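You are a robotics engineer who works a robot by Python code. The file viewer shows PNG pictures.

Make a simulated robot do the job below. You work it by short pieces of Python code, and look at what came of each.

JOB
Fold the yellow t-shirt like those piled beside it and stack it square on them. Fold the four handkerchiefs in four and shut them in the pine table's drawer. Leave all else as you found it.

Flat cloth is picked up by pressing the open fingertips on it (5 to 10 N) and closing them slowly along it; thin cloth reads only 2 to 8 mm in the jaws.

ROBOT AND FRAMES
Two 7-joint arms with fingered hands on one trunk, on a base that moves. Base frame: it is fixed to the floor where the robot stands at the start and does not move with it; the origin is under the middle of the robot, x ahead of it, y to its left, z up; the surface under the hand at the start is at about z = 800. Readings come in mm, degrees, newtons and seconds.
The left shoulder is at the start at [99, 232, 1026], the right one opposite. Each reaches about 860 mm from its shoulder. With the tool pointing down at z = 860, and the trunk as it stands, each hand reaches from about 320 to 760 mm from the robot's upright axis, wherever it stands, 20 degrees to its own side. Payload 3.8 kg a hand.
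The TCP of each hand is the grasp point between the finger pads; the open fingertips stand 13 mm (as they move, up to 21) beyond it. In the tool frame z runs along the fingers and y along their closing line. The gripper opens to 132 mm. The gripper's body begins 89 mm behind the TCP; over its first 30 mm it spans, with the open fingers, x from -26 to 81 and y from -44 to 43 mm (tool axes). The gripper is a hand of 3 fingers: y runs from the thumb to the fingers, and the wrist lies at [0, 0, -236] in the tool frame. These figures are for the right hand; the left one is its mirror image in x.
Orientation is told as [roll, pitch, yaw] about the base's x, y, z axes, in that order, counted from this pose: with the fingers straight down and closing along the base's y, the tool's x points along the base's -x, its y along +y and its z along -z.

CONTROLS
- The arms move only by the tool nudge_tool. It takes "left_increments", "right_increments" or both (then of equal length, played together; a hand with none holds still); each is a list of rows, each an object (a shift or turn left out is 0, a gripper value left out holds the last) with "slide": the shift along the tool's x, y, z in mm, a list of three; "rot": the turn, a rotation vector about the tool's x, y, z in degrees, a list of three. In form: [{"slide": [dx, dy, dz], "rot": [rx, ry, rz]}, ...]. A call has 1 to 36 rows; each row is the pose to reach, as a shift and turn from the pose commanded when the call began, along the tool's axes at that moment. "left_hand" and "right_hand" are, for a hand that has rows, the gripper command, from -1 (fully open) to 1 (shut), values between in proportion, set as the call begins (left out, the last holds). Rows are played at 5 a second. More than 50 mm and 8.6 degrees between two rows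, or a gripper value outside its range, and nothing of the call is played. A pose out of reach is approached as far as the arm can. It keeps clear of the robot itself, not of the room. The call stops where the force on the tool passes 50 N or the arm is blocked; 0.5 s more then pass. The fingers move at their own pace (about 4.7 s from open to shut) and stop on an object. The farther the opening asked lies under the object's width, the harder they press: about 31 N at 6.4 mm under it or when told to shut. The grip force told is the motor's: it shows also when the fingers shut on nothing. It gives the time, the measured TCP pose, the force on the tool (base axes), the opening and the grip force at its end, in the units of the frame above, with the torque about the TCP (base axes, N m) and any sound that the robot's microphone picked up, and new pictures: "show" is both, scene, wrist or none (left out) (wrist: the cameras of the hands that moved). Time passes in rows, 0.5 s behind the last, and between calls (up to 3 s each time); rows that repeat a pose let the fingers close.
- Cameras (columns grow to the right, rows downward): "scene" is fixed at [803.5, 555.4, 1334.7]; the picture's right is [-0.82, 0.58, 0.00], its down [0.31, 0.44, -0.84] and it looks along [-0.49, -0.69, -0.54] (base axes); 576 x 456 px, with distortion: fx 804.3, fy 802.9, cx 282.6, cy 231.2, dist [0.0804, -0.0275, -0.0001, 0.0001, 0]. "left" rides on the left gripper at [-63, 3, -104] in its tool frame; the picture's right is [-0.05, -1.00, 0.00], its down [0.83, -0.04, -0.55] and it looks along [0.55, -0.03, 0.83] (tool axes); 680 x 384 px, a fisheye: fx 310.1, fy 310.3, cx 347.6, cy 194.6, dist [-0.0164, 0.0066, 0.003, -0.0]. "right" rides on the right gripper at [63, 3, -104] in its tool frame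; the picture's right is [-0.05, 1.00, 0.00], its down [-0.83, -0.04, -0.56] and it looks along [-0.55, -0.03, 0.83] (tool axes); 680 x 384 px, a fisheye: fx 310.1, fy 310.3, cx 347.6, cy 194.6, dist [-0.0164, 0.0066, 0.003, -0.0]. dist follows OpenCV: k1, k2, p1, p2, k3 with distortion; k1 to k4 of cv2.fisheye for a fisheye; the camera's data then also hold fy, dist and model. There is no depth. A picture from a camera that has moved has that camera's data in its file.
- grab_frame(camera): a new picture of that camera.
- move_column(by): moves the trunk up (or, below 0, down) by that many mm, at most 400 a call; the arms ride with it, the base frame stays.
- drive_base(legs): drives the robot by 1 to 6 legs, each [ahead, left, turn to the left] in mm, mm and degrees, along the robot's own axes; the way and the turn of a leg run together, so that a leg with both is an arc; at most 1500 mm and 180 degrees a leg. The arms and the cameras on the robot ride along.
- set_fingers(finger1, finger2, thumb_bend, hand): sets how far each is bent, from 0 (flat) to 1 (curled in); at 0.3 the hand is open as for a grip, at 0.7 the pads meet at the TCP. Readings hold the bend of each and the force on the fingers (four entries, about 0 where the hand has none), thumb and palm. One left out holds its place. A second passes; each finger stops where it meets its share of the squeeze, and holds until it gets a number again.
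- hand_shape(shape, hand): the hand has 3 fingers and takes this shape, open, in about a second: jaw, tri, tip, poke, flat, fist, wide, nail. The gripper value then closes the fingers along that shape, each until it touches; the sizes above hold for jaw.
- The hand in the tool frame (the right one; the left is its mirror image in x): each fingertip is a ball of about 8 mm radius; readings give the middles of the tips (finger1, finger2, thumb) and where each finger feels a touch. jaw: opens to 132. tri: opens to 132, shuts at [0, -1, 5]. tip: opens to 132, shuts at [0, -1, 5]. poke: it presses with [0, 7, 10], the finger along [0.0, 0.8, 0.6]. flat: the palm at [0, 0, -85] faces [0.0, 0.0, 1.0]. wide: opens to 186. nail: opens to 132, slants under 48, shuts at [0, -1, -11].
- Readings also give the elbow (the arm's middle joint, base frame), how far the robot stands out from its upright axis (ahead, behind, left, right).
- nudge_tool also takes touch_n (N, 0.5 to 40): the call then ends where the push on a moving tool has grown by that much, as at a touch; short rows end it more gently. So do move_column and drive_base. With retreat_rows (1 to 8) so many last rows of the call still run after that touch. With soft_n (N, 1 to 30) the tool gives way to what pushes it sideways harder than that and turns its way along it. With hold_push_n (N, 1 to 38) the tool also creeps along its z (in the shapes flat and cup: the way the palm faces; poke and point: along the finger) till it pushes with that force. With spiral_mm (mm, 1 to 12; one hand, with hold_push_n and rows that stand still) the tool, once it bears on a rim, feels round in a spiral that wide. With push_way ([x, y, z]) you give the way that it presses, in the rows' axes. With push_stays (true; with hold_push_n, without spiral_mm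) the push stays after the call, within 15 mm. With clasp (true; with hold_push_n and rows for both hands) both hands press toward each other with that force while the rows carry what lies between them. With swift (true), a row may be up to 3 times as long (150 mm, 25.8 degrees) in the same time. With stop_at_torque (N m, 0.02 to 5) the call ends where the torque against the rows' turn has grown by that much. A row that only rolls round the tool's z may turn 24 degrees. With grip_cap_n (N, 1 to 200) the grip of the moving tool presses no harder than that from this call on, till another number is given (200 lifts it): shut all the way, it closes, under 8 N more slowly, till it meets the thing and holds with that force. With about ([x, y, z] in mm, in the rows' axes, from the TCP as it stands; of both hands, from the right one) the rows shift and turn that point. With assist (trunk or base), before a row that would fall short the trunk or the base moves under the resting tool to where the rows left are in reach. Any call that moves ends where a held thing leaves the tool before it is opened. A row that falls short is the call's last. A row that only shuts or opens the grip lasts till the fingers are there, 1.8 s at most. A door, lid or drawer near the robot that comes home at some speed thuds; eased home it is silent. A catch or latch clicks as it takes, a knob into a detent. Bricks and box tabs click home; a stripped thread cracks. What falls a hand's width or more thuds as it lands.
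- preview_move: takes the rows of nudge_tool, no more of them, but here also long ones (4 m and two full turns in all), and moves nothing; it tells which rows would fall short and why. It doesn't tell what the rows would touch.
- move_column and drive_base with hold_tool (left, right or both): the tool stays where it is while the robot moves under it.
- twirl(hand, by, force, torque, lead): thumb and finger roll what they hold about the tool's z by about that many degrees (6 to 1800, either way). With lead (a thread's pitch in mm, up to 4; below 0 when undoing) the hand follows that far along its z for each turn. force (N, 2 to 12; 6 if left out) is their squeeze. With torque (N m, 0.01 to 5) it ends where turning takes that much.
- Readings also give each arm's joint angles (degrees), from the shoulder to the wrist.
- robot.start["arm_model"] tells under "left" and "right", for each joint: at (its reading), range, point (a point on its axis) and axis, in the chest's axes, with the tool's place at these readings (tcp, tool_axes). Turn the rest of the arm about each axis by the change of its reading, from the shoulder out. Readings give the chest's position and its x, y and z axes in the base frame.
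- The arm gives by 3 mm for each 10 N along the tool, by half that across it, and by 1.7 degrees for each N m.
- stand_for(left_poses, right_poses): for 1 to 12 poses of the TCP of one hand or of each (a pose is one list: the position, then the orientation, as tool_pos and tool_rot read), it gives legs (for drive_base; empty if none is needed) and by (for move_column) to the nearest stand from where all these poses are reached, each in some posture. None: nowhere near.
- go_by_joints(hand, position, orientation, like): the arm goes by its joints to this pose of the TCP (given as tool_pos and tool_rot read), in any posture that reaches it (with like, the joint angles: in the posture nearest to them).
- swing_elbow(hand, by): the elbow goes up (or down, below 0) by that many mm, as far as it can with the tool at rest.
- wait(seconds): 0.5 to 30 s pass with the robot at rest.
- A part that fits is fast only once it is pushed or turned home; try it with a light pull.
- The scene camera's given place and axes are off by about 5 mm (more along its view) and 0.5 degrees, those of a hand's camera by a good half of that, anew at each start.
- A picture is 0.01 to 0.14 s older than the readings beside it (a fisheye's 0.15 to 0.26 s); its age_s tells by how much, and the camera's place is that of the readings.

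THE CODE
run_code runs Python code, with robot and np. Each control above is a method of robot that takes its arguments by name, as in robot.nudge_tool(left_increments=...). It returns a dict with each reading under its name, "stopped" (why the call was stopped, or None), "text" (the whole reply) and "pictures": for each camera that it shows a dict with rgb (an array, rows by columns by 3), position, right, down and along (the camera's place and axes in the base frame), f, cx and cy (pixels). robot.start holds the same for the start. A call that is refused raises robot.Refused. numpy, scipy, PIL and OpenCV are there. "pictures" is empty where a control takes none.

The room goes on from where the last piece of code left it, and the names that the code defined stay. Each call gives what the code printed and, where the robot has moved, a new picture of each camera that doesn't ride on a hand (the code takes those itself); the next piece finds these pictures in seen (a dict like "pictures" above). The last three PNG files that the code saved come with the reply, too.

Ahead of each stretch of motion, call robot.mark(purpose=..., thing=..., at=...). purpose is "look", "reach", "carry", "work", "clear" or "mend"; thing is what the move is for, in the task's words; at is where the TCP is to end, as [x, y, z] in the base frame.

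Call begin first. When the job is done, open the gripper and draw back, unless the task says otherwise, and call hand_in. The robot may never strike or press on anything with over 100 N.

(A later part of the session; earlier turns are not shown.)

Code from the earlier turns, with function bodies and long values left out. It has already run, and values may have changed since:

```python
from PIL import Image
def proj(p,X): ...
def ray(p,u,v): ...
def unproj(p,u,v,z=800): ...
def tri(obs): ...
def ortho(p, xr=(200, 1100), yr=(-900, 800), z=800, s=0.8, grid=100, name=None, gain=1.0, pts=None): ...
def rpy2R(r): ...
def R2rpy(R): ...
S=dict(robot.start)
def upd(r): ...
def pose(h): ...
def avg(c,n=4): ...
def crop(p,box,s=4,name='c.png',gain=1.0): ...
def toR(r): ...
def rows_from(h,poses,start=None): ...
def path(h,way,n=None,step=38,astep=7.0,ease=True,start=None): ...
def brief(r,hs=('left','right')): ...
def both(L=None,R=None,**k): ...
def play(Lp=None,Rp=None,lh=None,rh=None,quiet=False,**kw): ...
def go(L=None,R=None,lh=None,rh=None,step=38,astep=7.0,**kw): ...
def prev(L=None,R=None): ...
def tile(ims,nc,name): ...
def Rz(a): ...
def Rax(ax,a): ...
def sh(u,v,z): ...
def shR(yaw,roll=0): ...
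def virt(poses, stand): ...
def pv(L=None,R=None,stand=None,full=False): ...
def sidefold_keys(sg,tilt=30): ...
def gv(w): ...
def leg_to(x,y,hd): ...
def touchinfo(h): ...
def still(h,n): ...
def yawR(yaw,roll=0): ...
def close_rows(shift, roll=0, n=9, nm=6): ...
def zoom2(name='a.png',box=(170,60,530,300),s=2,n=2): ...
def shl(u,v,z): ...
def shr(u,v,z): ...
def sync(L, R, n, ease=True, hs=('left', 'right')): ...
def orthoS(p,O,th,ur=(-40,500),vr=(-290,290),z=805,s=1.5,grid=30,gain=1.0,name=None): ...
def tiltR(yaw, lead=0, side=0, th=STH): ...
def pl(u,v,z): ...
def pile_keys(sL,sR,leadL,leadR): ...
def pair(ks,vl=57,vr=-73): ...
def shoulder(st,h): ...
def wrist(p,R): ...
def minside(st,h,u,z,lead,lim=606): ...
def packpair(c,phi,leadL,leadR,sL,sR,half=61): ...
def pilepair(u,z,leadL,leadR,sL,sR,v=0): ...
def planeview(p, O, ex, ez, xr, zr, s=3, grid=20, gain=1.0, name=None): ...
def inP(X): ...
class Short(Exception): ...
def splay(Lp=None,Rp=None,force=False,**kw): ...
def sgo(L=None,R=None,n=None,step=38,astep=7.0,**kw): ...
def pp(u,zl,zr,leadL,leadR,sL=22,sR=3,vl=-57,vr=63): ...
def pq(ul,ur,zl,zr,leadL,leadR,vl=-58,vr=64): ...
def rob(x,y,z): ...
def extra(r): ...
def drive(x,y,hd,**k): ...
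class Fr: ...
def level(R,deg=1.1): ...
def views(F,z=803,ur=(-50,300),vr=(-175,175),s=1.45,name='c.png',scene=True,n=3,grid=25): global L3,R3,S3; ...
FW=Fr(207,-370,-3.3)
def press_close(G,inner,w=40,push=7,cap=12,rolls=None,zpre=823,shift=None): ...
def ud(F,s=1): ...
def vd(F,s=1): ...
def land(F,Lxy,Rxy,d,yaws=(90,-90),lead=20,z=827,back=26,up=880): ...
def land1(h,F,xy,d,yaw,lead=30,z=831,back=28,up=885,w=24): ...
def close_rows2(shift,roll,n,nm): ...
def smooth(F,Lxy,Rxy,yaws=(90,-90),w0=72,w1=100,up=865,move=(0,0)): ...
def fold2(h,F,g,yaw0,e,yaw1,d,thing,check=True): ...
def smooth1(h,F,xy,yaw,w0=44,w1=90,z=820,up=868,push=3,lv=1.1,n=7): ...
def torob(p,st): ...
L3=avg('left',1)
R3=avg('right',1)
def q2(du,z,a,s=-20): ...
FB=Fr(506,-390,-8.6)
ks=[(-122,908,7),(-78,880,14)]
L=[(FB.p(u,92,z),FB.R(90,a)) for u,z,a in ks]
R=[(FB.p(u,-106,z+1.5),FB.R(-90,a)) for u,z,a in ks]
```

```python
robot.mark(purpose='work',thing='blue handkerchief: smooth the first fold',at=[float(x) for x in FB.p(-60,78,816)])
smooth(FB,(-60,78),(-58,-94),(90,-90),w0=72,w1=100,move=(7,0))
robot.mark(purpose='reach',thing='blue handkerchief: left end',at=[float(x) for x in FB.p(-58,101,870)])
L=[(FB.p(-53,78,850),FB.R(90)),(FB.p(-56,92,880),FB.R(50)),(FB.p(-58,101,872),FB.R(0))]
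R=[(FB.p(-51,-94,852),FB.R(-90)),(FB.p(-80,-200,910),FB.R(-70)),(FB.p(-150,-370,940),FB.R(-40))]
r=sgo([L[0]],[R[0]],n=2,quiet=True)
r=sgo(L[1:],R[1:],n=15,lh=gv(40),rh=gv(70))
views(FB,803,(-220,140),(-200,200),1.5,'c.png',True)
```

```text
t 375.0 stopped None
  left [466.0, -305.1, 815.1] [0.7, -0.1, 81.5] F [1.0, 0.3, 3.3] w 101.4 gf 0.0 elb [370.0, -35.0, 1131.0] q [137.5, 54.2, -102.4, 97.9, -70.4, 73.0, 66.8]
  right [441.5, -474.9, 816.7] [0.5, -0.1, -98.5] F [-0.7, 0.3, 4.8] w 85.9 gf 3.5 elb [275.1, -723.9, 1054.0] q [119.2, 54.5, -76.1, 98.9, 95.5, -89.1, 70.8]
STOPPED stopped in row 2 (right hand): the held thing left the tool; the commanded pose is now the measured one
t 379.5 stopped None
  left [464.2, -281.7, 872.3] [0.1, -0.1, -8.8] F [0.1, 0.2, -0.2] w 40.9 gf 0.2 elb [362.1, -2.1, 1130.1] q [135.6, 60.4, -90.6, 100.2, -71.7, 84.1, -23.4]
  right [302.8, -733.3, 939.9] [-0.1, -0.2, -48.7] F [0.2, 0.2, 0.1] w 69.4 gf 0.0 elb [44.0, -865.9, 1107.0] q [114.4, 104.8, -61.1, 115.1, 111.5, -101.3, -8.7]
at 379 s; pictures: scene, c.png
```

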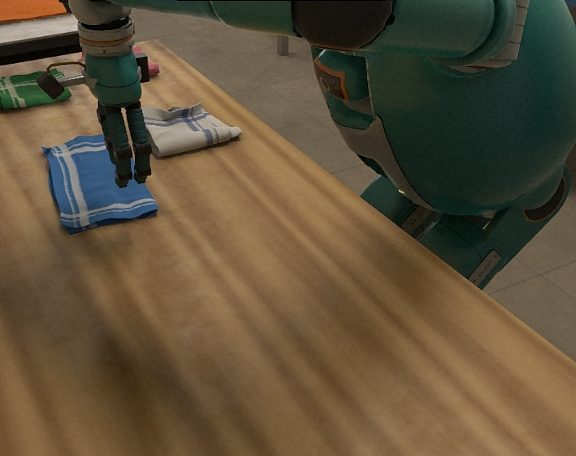

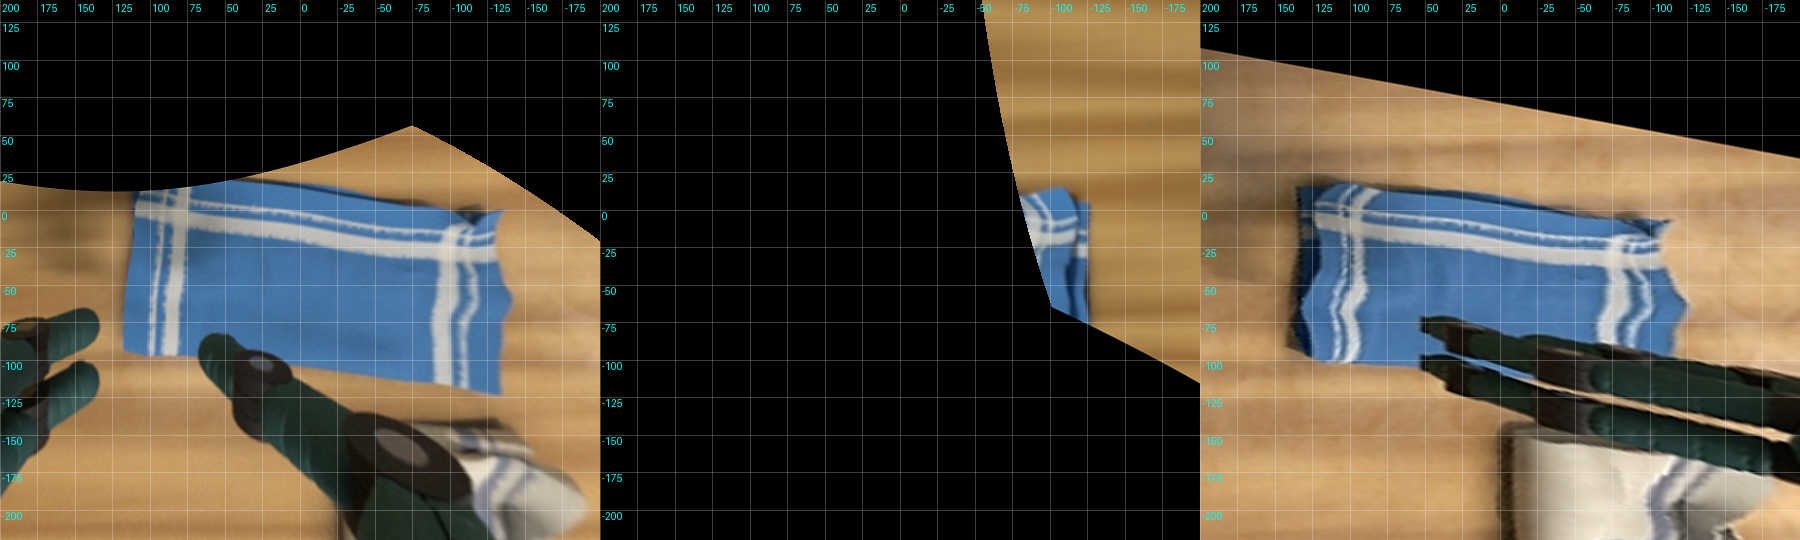

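```python
o=FB.p(-47,-8,0); FB2=Fr(o[0],o[1],-14.6)
print(FB2.inv(FB.p(-33,113.5,0)),FB2.inv(FB.p(-60,-130,0)))
r=sgo([(FB2.p(0,108.5,846),FB2.R(1.5))],None,n=3,quiet=True)
r=fold2('left',FB2,(0.5,122.5),1.5,(0,-122),0,-1,'blue handkerchief')
views(FB2,803,(-130,130),(-200,200),1.5,'c.png',True)
Image.fromarray(L3['rgb'].astype(np.uint8)).save('l.png')
```

```text
[  1.22309825 122.29780877   0.        ] [  -0.17631212 -122.69054126    0.        ]
 pressed left [485.7, -287.3, 814.4] [-1.5, 0.9, 10.1] [0.01, -0.04, 0.02] [4.7, 0.8, 0.0, 0.0, 0.0, 0.1]
t 385.5 stopped None
  left [483.0, -301.7, 815.7] [-0.4, 0.1, -12.9] F [-0.4, 0.7, 5.1] w 0.0 gf 12.5 elb [377.8, -24.0, 1097.1] q [129.3, 55.2, -91.3, 95.1, -76.4, 79.7, -28.4]
t 388.3 stopped None
  left [446.0, -435.2, 870.7] [25.2, -0.2, -14.3] F [-0.4, 0.7, -0.3] w 0.0 gf 11.8 elb [343.1, -245.0, 1116.0] q [141.3, 16.4, -94.8, 61.6, -75.2, 104.4, -24.8]
at 388 s; pictures: scene, c.png, l.png
```

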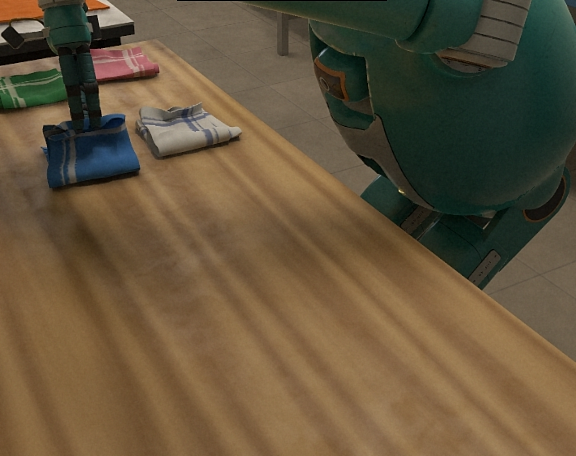

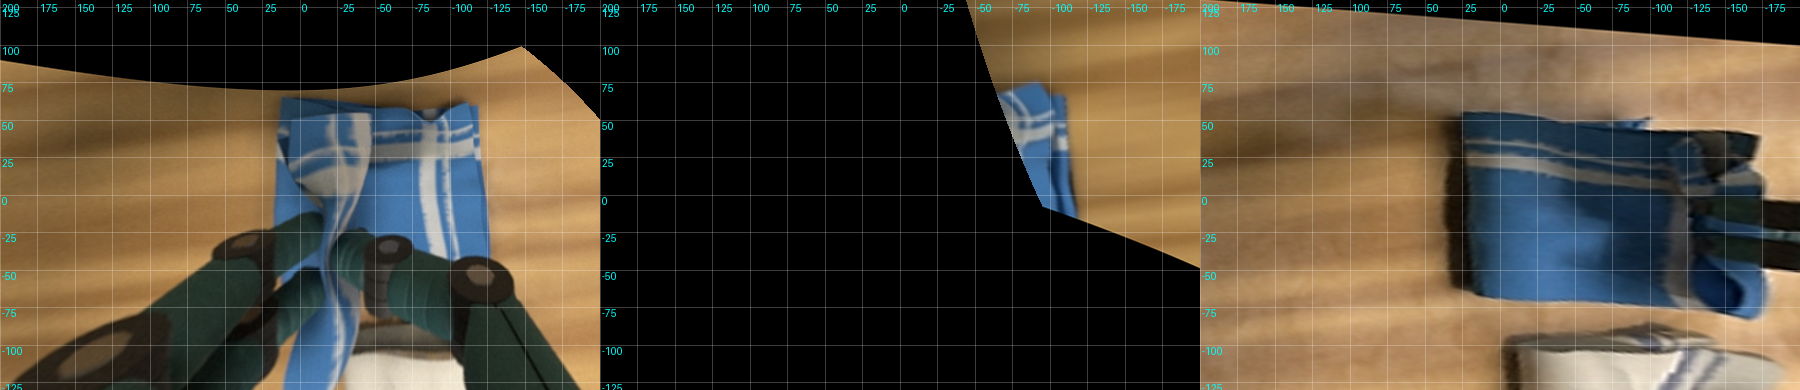

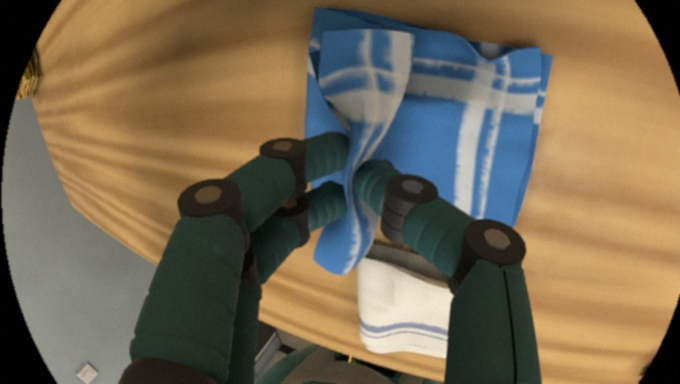

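```python
land1('left',FB2,(0,-121+35),-1,0)
views(FB2,803,(-130,130),(-200,200),1.5,'c.png',True)
Image.fromarray(L3['rgb'].astype(np.uint8)).save('l.png')
```

```text
t 393.4 stopped None
  left [430.1, -501.0, 885.8] [0.0, -0.2, -14.5] F [0.0, 0.1, -0.1] w 23.6 gf 0.1 elb [358.0, -210.9, 1118.1] q [139.3, 23.0, -85.5, 66.9, -70.7, 88.8, -22.9]
at 393 s; pictures: scene, c.png, l.png
```

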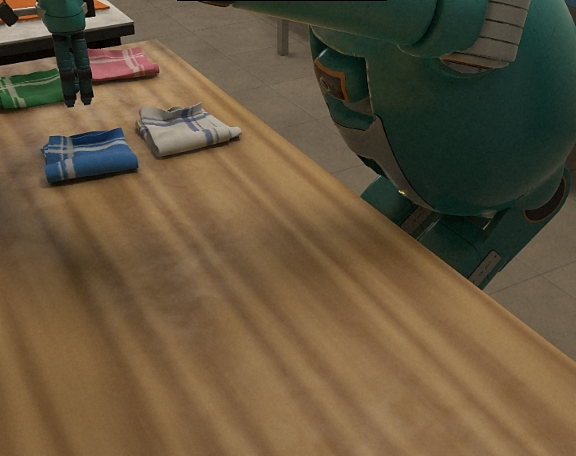

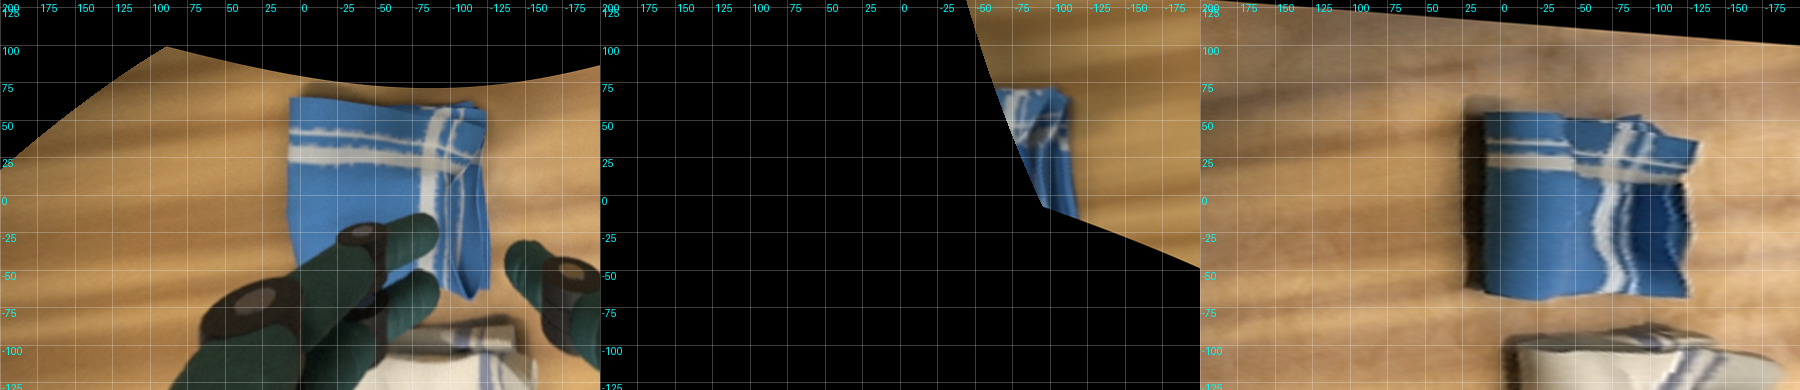

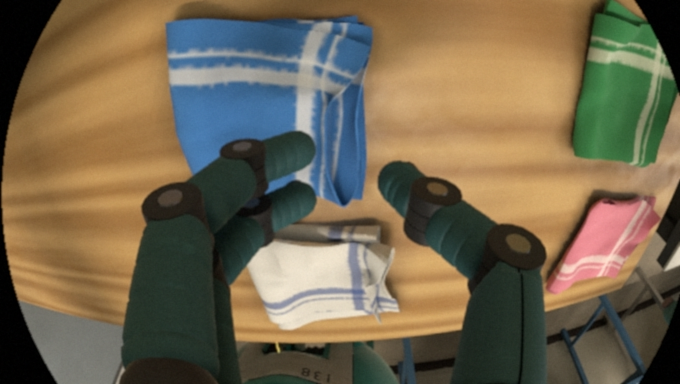

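```python
FT=Fr(132,-521,-6)
def ok(h,W,stand):
    a={h+'_increments':rows_from(h,virt(W,stand))}
    t=robot.preview_move(**a)['text']
    t=' '.join(l for l in t.split('\n') if 'fingertips at' not in l)
    return t
def stand(u,v,dh=0):
    p=FT.p(u,v,0); return (p[0],p[1],FT.th+dh)
for (su,sv) in [(-380,0),(-380,100)]:
    for h,v in [('left',55),('right',55),('right',-120)]:
        for lead in (0,):
            W=[(FT.p(100,v,950),FT.R(0)),(FT.p(-75,v+100,900),FT.R(0)),(FT.p(-75,v+90,790),FT.R(0,lead)),(FT.p(-75,v,700),FT.R(0,lead,-20))]
            print(su,sv,h,v,lead,ok(h,W,stand(su,sv))[:400])
```

```text
-380 0 left 55 0 left hand would fall short: row 3, 4 (row 3: joint 4, 6 at its end (1 is at the shoulder); short by 99.0 mm and 0.0 degrees; another posture of the arm reaches the last pose; with assist the robot looks for a place from which the rows are in reach)
-380 0 right 55 0 right hand would fall short: row 1, 2, 3 (row 1: the arm would meet the other arm; short by 192.0 mm and 19.0 degrees; another posture of the arm reaches the last pose; with assist the robot looks for a place from which the rows are in reach)
-380 0 right -120 0 right hand would fall short: row 1, 2, 4 (row 1: the arm would meet the other arm; short by 40.0 mm and 7.0 degrees; another posture of the arm reaches the last pose; with assist the robot looks for a place from which the rows are in reach)
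-380 100 left 55 0 every row is in reach
-380 100 right 55 0 right hand would fall short: row 1, 2 (row 1: the arm would meet the other arm; short by 103.0 mm and 13.0 degrees; another posture of the arm reaches the last pose; with assist the robot looks for a place from which the rows are in reach)
-380 100 right -120 0 right hand would fall short: row 3, 4 (row 3: joint 4, 6 at its end (1 is at the shoulder); short by 73.0 mm and 0.0 degrees; another posture of the arm reaches the last pose; with assist the robot looks for a place from which the rows are in reach)
at 393 s; pictures: scene
```

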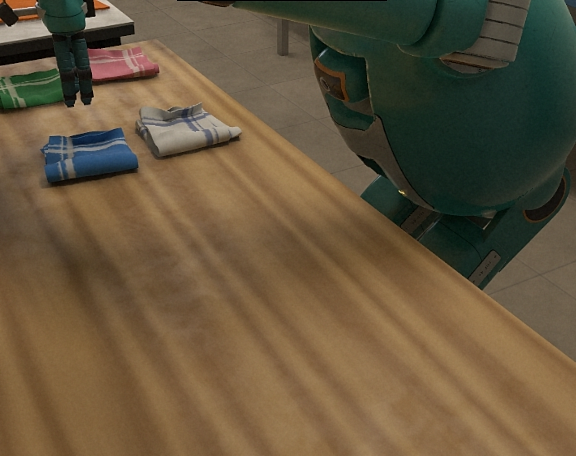

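```python
def ok2(W,stand,short=True):
    park=[(rob(400,400,950),tiltR(S['robot x, y, heading'][2]+30))]
    n=len(W)+2
    cur=pose('right')
    Rw=[cur,cur]+virt(W,stand)
    t=robot.preview_move(left_increments=rows_from('left',park*n),right_increments=rows_from('right',Rw))['text']
    t=' '.join(l for l in t.split('\n') if 'fingertips at' not in l)
    return t[:170] if short else t
print(rob(400,400,950))
def cyc(pu,pv_,tv,lead,du=-68,pl=0):
    return [(FT.p(pu-60,pv_,900),FT.R(0,pl)),(FT.p(pu,pv_,816),FT.R(0,pl)),(FT.p(pu-30,pv_+30,930),FT.R(0,pl)),(FT.p(50,tv+100,940),FT.R(0,lead/2)),(FT.p(du,tv+100,900),FT.R(0,lead)),(FT.p(du,tv+95,790),FT.R(0,lead)),(FT.p(du,tv+40,750),FT.R(0,lead,-15)),(FT.p(du,tv,700),FT.R(0,lead,-25)),(FT.p(du,tv-25,720),FT.R(0,lead,0)),(FT.p(du,tv+30,690),FT.R(0,lead,0)),(FT.p(du,tv+30,850),FT.R(0,lead,0))]
for su in (-375,):
  for sv in (0,100,200,280):
    for nm,pu,pv_,tv in (('blue',296,58,45),('green',308,-218,-115)):
        for lead in (0,15):
            print(su,sv,nm,lead,ok2(cyc(pu,pv_,tv,lead),stand(su,sv)))
```

```text
[390.3301098   22.28258089 950.        ]
-375 0 blue 0 right hand would fall short: row 4, 5 (row 4: the arm is stretched; short by 35.0 mm and 0.0 degrees; another posture of the arm reaches the last pose; with assist the ro
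-375 0 blue 15 right hand would fall short: row 4, 5 (row 4: the arm is stretched; short by 35.0 mm and 0.0 degrees; another posture of the arm reaches the last pose; with assist the ro
-375 0 green 0 right hand would fall short: row 9, 10, 11 (row 9: joint 4, 6 at its end (1 is at the shoulder); short by 18.0 mm and 4.0 degrees; another posture of the arm reaches the 
-375 0 green 15 every row is in reach
-375 100 blue 0 every row is in reach
-375 100 blue 15 every row is in reach
-375 100 green 0 right hand would fall short: row 8, 9, 10, 11, 12, 13 (row 8: joint 4, 6 at its end (1 is at the shoulder); short by 58.0 mm and 0.0 degrees; another posture of the arm r
-375 100 green 15 every row is in reach
-375 200 blue 0 right hand would fall short: row 9, 10, 11, 12, 13 (row 9: joint 4, 6 at its end (1 is at the shoulder); short by 45.0 mm and 10.0 degrees; another posture of the arm rea
-375 200 blue 15 every row is in reach
-375 200 green 0 right hand would fall short: row 7, 8, 9, 10, 11, 12, 13 (row 7: joint 4 at its end (1 is at the shoulder); short by 8.0 mm and 0.0 degrees; another posture of the arm re
-375 200 green 15 every row is in reach
-375 280 blue 0 right hand would fall short: row 8, 9, 10, 11, 12, 13 (row 8: joint 4, 6 at its end (1 is at the shoulder); short by 83.0 mm and 0.0 degrees; another posture of the arm r
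-375 280 blue 15 every row is in reach
-375 280 green 0 right hand would fall short: row 4, 5, 8, 9 (row 4: the arm is stretched; short by 43.0 mm and 0.0 degrees; another posture of the arm reaches the last pose; with assist 
-375 280 green 15 right hand would fall short: row 4, 5 (row 4: the arm is stretched; short by 43.0 mm and 0.0 degrees; another posture of the arm reaches the last pose; with assist the ro
at 393 s; pictures: scene
```

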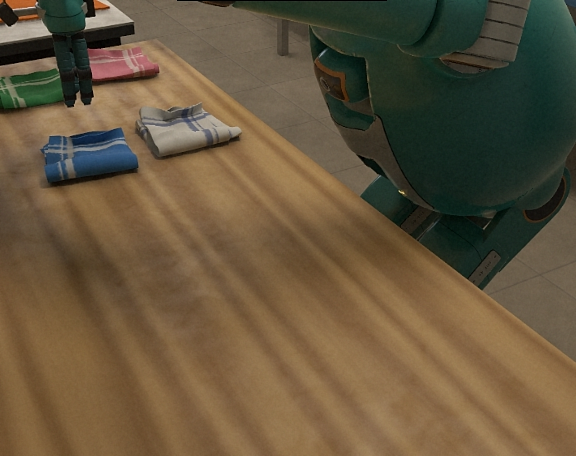

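```python
def opn(lead,yaw=-90,d=-210):
    R=FT.R(yaw,lead); z=R[:,2]
    H=FT.p(0,0,718)
    return [(FT.p(-60,-100,930),FT.R(-60,lead/3)),(H-110*z+[0,0,30],R),(H-60*z,R),(H+5*z,R),(H+5*z+ud(FT,d/2),R),(H+5*z+ud(FT,d),R),(H-45*z+ud(FT,d),R),(H-45*z+ud(FT,d)+[0,0,60],FT.R(yaw+20,lead/2)),(FT.p(d+40,0,900),FT.R(-20,0))]
for su in (-520,-570,-620):
  for sv in (0,100,200):
    for lead in (-40,-60):
        print(su,sv,lead,ok2(opn(lead),stand(su,sv)))
```

```text
-520 0 -40 right hand would fall short: row 8, 9, 10 (row 8: the arm would meet the robot's body; short by 61.0 mm and 0.0 degrees; another posture of the arm reaches the last pose;
-520 0 -60 right hand would fall short: row 8, 9, 10, 11 (row 8: the arm would meet the robot's body; short by 92.0 mm and 0.0 degrees; another posture of the arm reaches the last p
-520 100 -40 right hand would fall short: row 4, 7, 8, 9, 10, 11 (row 4: joint 4, 6 at its end (1 is at the shoulder); short by 28.0 mm and 8.0 degrees; another posture of the arm rea
-520 100 -60 right hand would fall short: row 4, 5, 6, 7, 8, 9, 10, 11 (row 4: joint 4 at its end (1 is at the shoulder); short by 117.0 mm and 35.0 degrees; another posture of the ar
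-520 200 -40 right hand would fall short: row 4, 5, 7, 8, 9, 10, 11 (row 4: joint 4 at its end (1 is at the shoulder); short by 54.0 mm and 15.0 degrees; another posture of the arm re
-520 200 -60 right hand would fall short: row 4, 5, 6, 7, 8, 9, 10, 11 (row 4: joint 4 at its end (1 is at the shoulder); short by 117.0 mm and 35.0 degrees; another posture of the ar
-570 0 -40 right hand would fall short: row 8, 9, 10 (row 8: the arm would meet the robot's body; short by 10.0 mm and 0.0 degrees; another posture of the arm reaches the last pose;
-570 0 -60 right hand would fall short: row 8, 9, 10, 11 (row 8: the arm would meet the robot's body; short by 41.0 mm and 0.0 degrees; another posture of the arm reaches the last p
-570 100 -40 right hand would fall short: row 8, 9, 10, 11 (row 8: joint 4 at its end (1 is at the shoulder); short by 65.0 mm and 0.0 degrees; another posture of the arm reaches the 
-570 100 -60 right hand would fall short: row 4, 5, 8, 9, 10, 11 (row 4: joint 4, 6 at its end (1 is at the shoulder); short by 70.0 mm and 22.0 degrees; another posture of the arm re
-570 200 -40 right hand would fall short: row 8, 9, 10, 11 (row 8: joint 4 at its end (1 is at the shoulder); short by 104.0 mm and 0.0 degrees; another posture of the arm reaches the
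-570 200 -60 right hand would fall short: row 4, 5, 8, 9, 10, 11 (row 4: joint 4 at its end (1 is at the shoulder); short by 81.0 mm and 25.0 degrees; another posture of the arm reach
-620 0 -40 every row is in reach
-620 0 -60 right hand would fall short: row 9, 10, 11 (row 9: the arm would meet the robot's body; short by 43.0 mm and 0.0 degrees; the last pose is in reach with the trunk moved b
-620 100 -40 right hand would fall short: row 8, 9, 10, 11 (row 8: joint 4, 6 at its end (1 is at the shoulder); short by 9.0 mm and 0.0 degrees; the last pose is in reach with the tr
-620 100 -60 right hand would fall short: row 8, 9, 10, 11 (row 8: joint 4, 6 at its end (1 is at the shoulder); short by 5.0 mm and 0.0 degrees; the last pose is in reach with the tr
-620 200 -40 right hand would fall short: row 8, 9, 10, 11 (row 8: joint 4 at its end (1 is at the shoulder); short by 54.0 mm and 0.0 degrees; another posture of the arm reaches the 
-620 200 -60 right hand would fall short: row 8, 9, 10, 11 (row 8: joint 4 at its end (1 is at the shoulder); short by 45.0 mm and 0.0 degrees; another posture of the arm reaches the
at 393 s; pictures: scene
```

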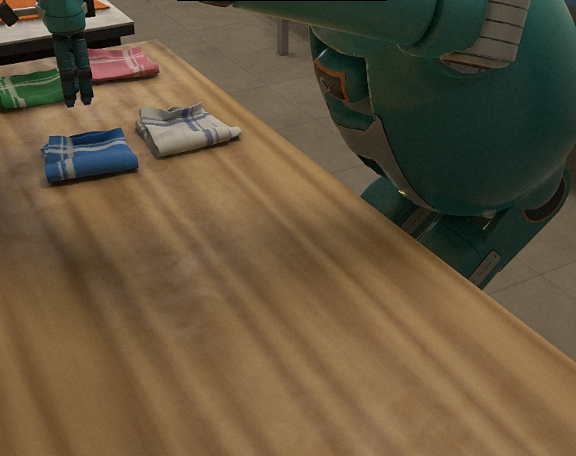

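```python
for su in (-660,-700):
  for sv in (60,110):
    for lead in (-45,-55):
        print(su,sv,lead,ok2(opn(lead),stand(su,sv)))
sc=avg('scene',3)
im=Image.fromarray(np.clip(sc['rgb']*1.4,0,255).astype(np.uint8)).resize((1152,912),Image.LANCZOS)
from PIL import ImageDraw
d=ImageDraw.Draw(im)
for uu in (-700,-1000):
    for vv in (-200,110,400):
        p=FT.p(uu,vv,0); q=proj(sc,p); q=np.array(q).ravel()*2
        d.ellipse([q[0]-5,q[1]-5,q[0]+5,q[1]+5],outline='red'); d.text((q[0]+6,q[1]),f'{uu},{vv}',fill='yellow')
im.save('s.png')
Ra=avg('right',3)
for (u,v) in ((340,10),):
    pass
Image.fromarray(L3['rgb'].astype(np.uint8)).resize((1360,768),Image.LANCZOS).save('l.png')
```

```text
-660 60 -45 every row is in reach
-660 60 -55 right hand would fall short: row 10 (row 10: joint 4, 7 at its end (1 is at the shoulder); short by 53.0 mm and 29.0 degrees; the last pose is in reach with the trunk mov
-660 110 -45 right hand would fall short: row 9, 10, 11 (row 9: joint 4 at its end (1 is at the shoulder); short by 36.0 mm and 0.0 degrees; the last pose is in reach with the trunk m
-660 110 -55 right hand would fall short: row 9, 10, 11 (row 9: joint 4 at its end (1 is at the shoulder); short by 36.0 mm and 0.0 degrees; the last pose is in reach with the trunk m
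-700 60 -45 every row is in reach
-700 60 -55 every row is in reach
-700 110 -45 every row is in reach
-700 110 -55 right hand would fall short: row 9, 10, 11 (row 9: joint 4 at its end (1 is at the shoulder); short by 10.0 mm and 0.0 degrees; the last pose is in reach with the trunk m
at 393 s; pictures: scene, s.png, l.png
```

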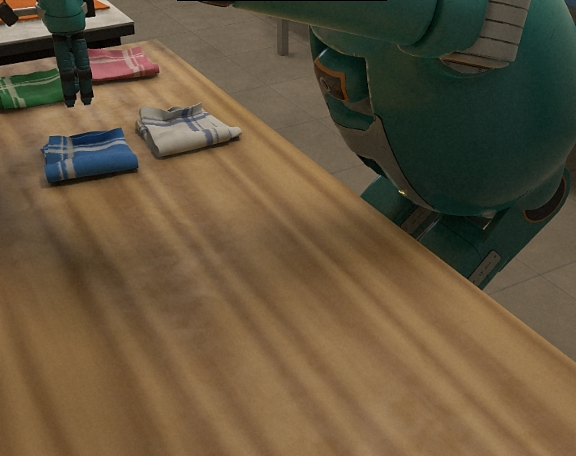

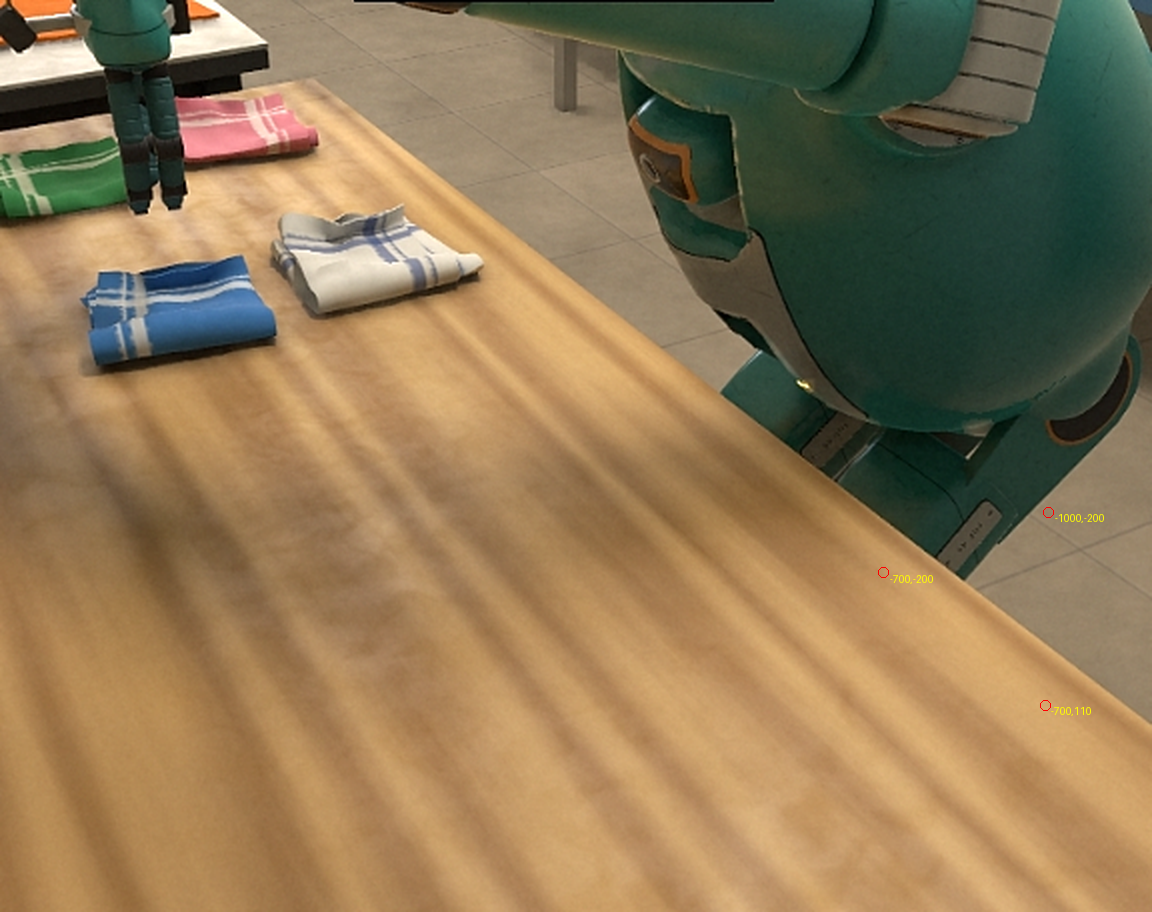

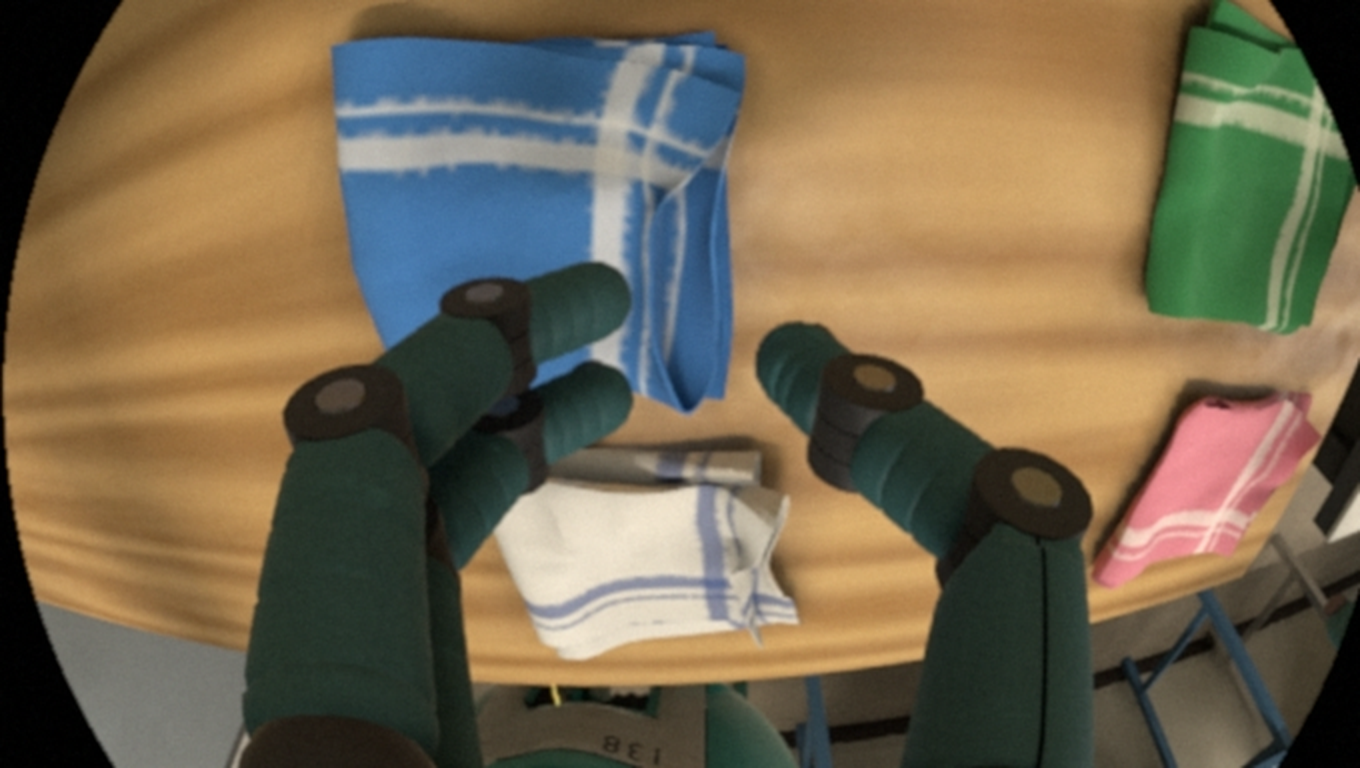

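```python
robot.mark(purpose='work',thing='blue handkerchief: smooth flat',at=[float(x) for x in FB2.p(0,-60,818)])
smooth1('left',FB2,(0,-60),0,w0=40,w1=90,z=821,up=862)
robot.mark(purpose='reach',thing='white handkerchief',at=[float(x) for x in FW.p(92,-72,868)])
r=sgo([(FW.p(165,-62,878),FW.R(-6)),(FW.p(92,-72,872),FW.R(0))],None,n=9,lh=gv(40))
views(FW,806,(-20,330),(-220,60),2,'c.png',True)
Image.fromarray(L3['rgb'].astype(np.uint8)).save('l.png')
```

```text
t 399.0 stopped None
  left [443.5, -449.6, 816.7] [0.6, -0.1, -14.6] F [-0.4, -0.9, 2.7] w 89.9 gf 0.0 elb [380.9, -160.9, 1086.2] q [132.1, 31.0, -88.4, 79.1, -76.2, 82.6, -20.9]
t 402.3 stopped None
  left [294.3, -446.8, 871.8] [-0.4, 0.0, -3.5] F [0.3, -0.1, 0.1] w 40.3 gf 0.0 elb [365.0, -157.1, 1144.9] q [141.4, 33.3, -84.2, 105.4, -70.1, 80.5, 15.6]
at 402 s; pictures: scene, c.png, l.png
```

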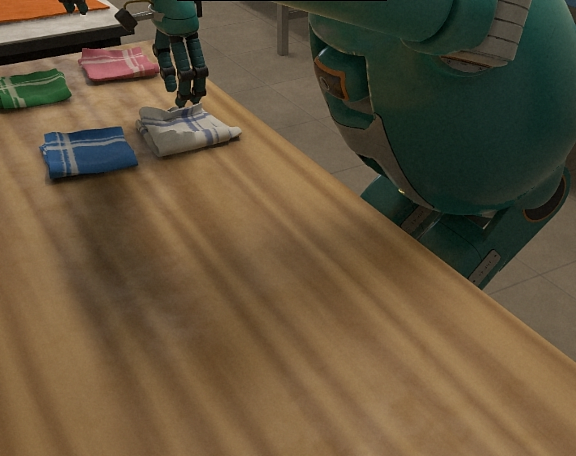

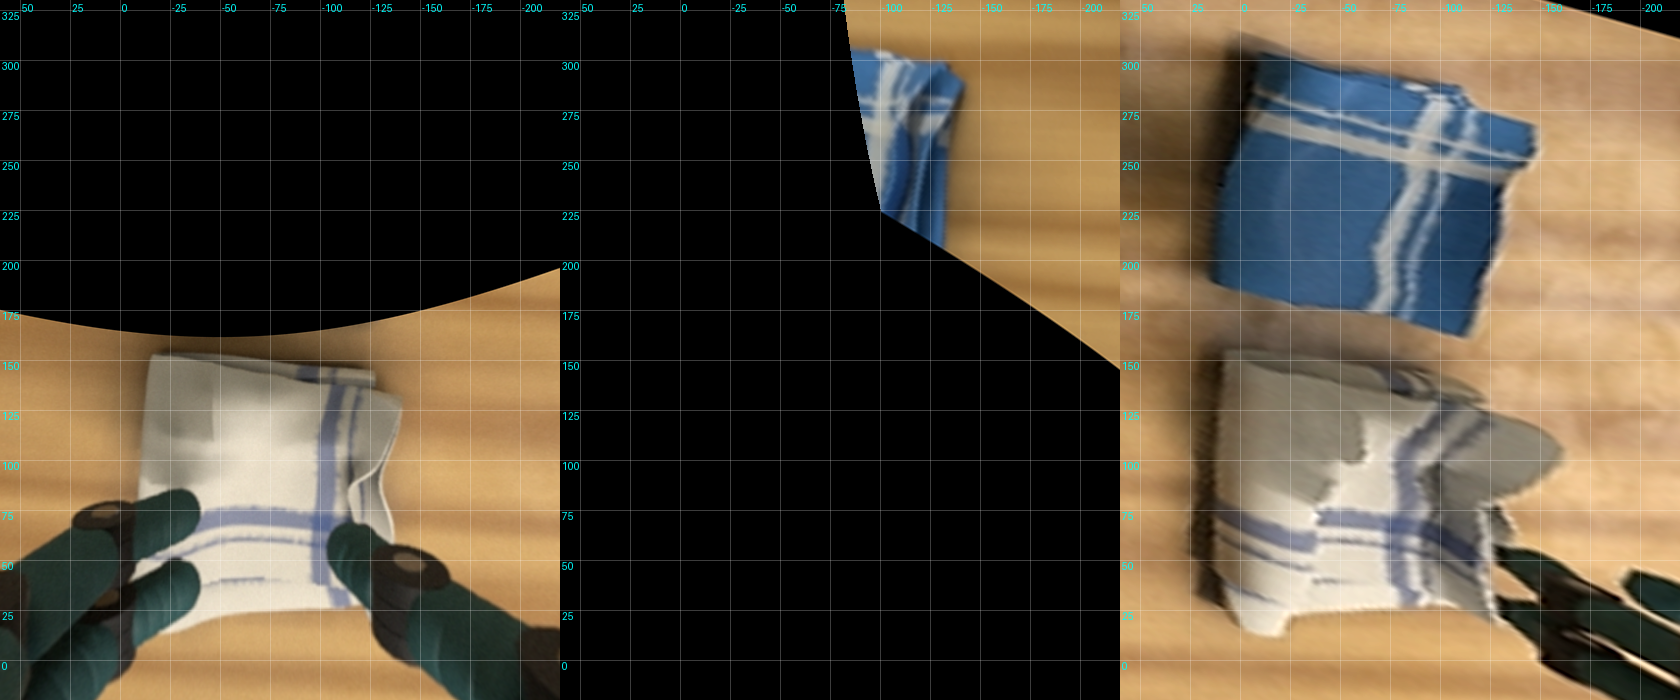

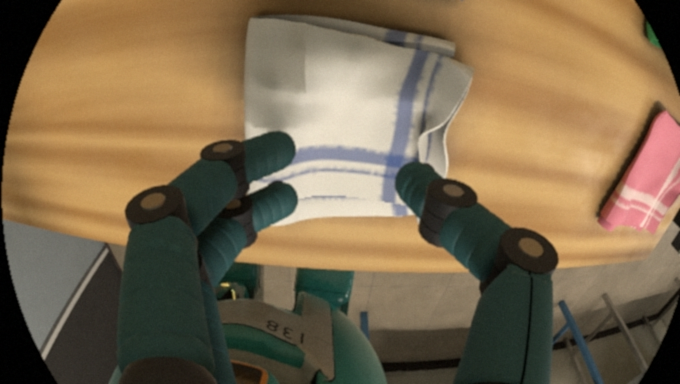

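```python
robot.mark(purpose='work',thing='white handkerchief: smooth flat',at=[float(x) for x in FW.p(86,-76,818)])
smooth1('left',FW,(86,-76),-2,w0=40,w1=96,z=821,up=875,n=5)
views(FW,806,(-20,330),(-220,60),2,'c.png',True)
Image.fromarray(L3['rgb'].astype(np.uint8)).save('l.png')
```

```text
t 407.6 stopped None
  left [288.3, -450.0, 813.9] [1.7, 0.1, -5.1] F [0.2, 0.2, 3.0] w 96.4 gf 0.0 elb [370.0, -176.9, 1114.9] q [137.2, 28.9, -88.3, 105.5, -75.6, 77.7, 16.8]
at 409 s; pictures: scene, c.png, l.png
```

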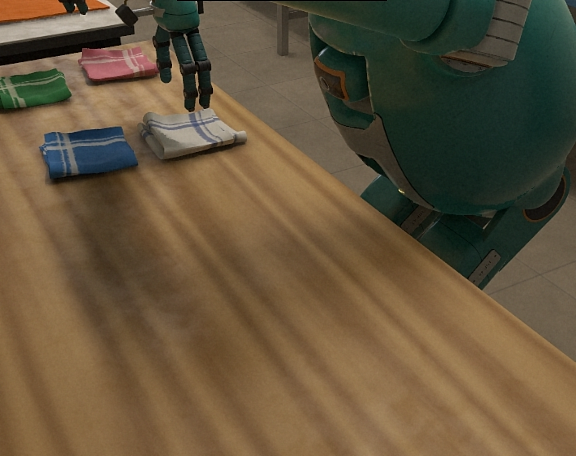

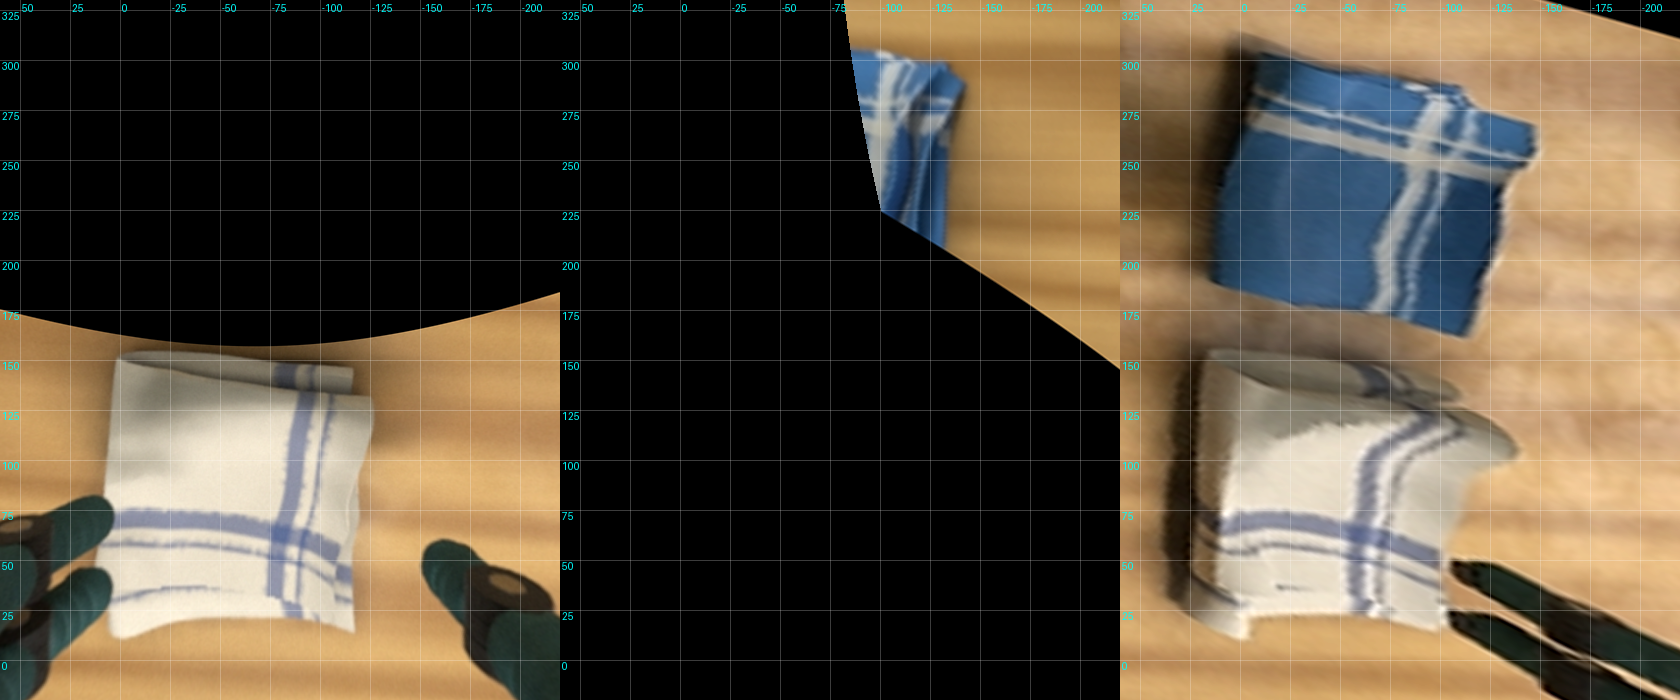

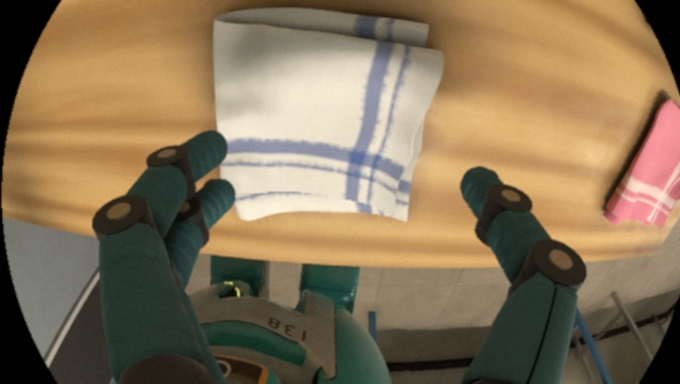

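```python
H=FT.p(0,0,718); Rh=FT.R(-90,-45); zt=Rh[:,2]
robot.mark(purpose='reach',thing="pine table's drawer handle",at=[float(x) for x in H])
st=stand(-690,90)
r=drive(*st)
print(FT.inv(np.r_[S['robot x, y, heading'][:2],0]))
hd=S['robot x, y, heading'][2]
L=[(rob(400,100,915),tiltR(hd+35)),(rob(400,290,925),tiltR(hd+80))]
R=[(FT.p(-190,-130,900),FT.R(-65,-18)),(H-115*zt,Rh)]
pv(L,R)
views(FT,718,(-150,100),(-260,260),1.2,'c.png',False)
```

```text
t 411.3 stopped None
  left [-190.5, -476.6, 874.4] [1.0, -0.2, -2.8] F [-0.2, 0.2, -0.1] w 96.4 gf 0.0 elb [-126.9, -190.0, 1142.9] q [141.4, 31.4, -83.2, 104.2, -70.0, 82.6, 14.6]
  right [-163.1, -758.1, 941.1] [0.0, -0.4, -46.1] F [0.0, 0.0, 0.0] w 69.4 gf 0.1 elb [-414.0, -903.3, 1108.1] q [114.3, 104.8, -61.2, 115.2, 111.4, -101.2, -8.6]
['robot x, y, heading: [-544.1, -355.8, -6.1]', 'stands out: [480.0, 290.0, 300.0, 610.0]', 'stops so far: 1']
[-689.66435559   93.6233231     0.        ]
None every row is in reach
at 411 s; pictures: scene, c.png
```

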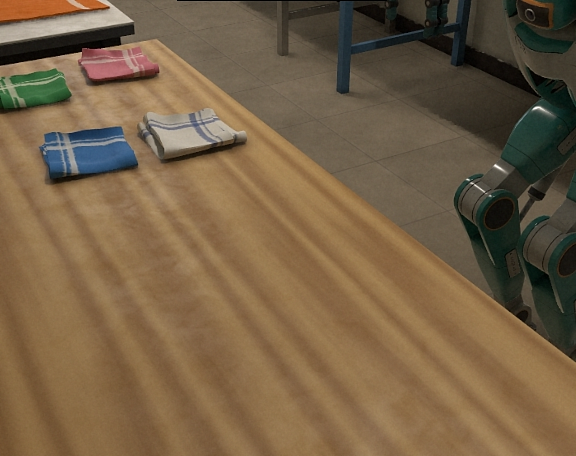

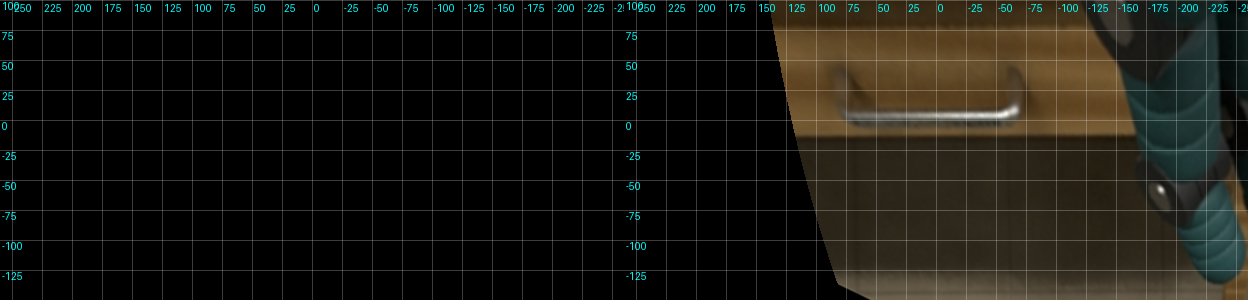

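```python
RA=R3
r=sgo(L,R,n=17,lh=gv(40),rh=gv(46))
RB=avg('right',3); LB=avg('left',3)
a=Image.fromarray(np.clip(RA['rgb']*1.3,0,255).astype(np.uint8)).resize((1360,768),Image.LANCZOS); a.save('a.png')
b=Image.fromarray(np.clip(RB['rgb']*1.3,0,255).astype(np.uint8)).resize((1360,768),Image.LANCZOS); b.save('b.png')
Image.fromarray(np.clip(LB['rgb']*1.1,0,255).astype(np.uint8)).resize((1360,768),Image.LANCZOS).save('l.png')
```

```text
t 415.3 stopped None
  left [-113.8, -110.0, 923.6] [0.3, 0.2, 73.7] F [0.2, -0.1, -0.1] w 39.1 gf 0.1 elb [-278.1, 138.0, 1128.9] q [139.1, 99.2, -87.2, 125.0, -66.3, 93.8, 45.2]
  right [52.7, -511.6, 797.8] [45.0, 0.1, -96.0] F [-0.2, 0.3, 0.1] w 46.5 gf 0.0 elb [-204.9, -777.9, 990.1] q [104.8, 56.5, -74.2, 116.5, 38.2, -82.6, 88.6]
at 415 s; pictures: scene, a.png, b.png, l.png
```

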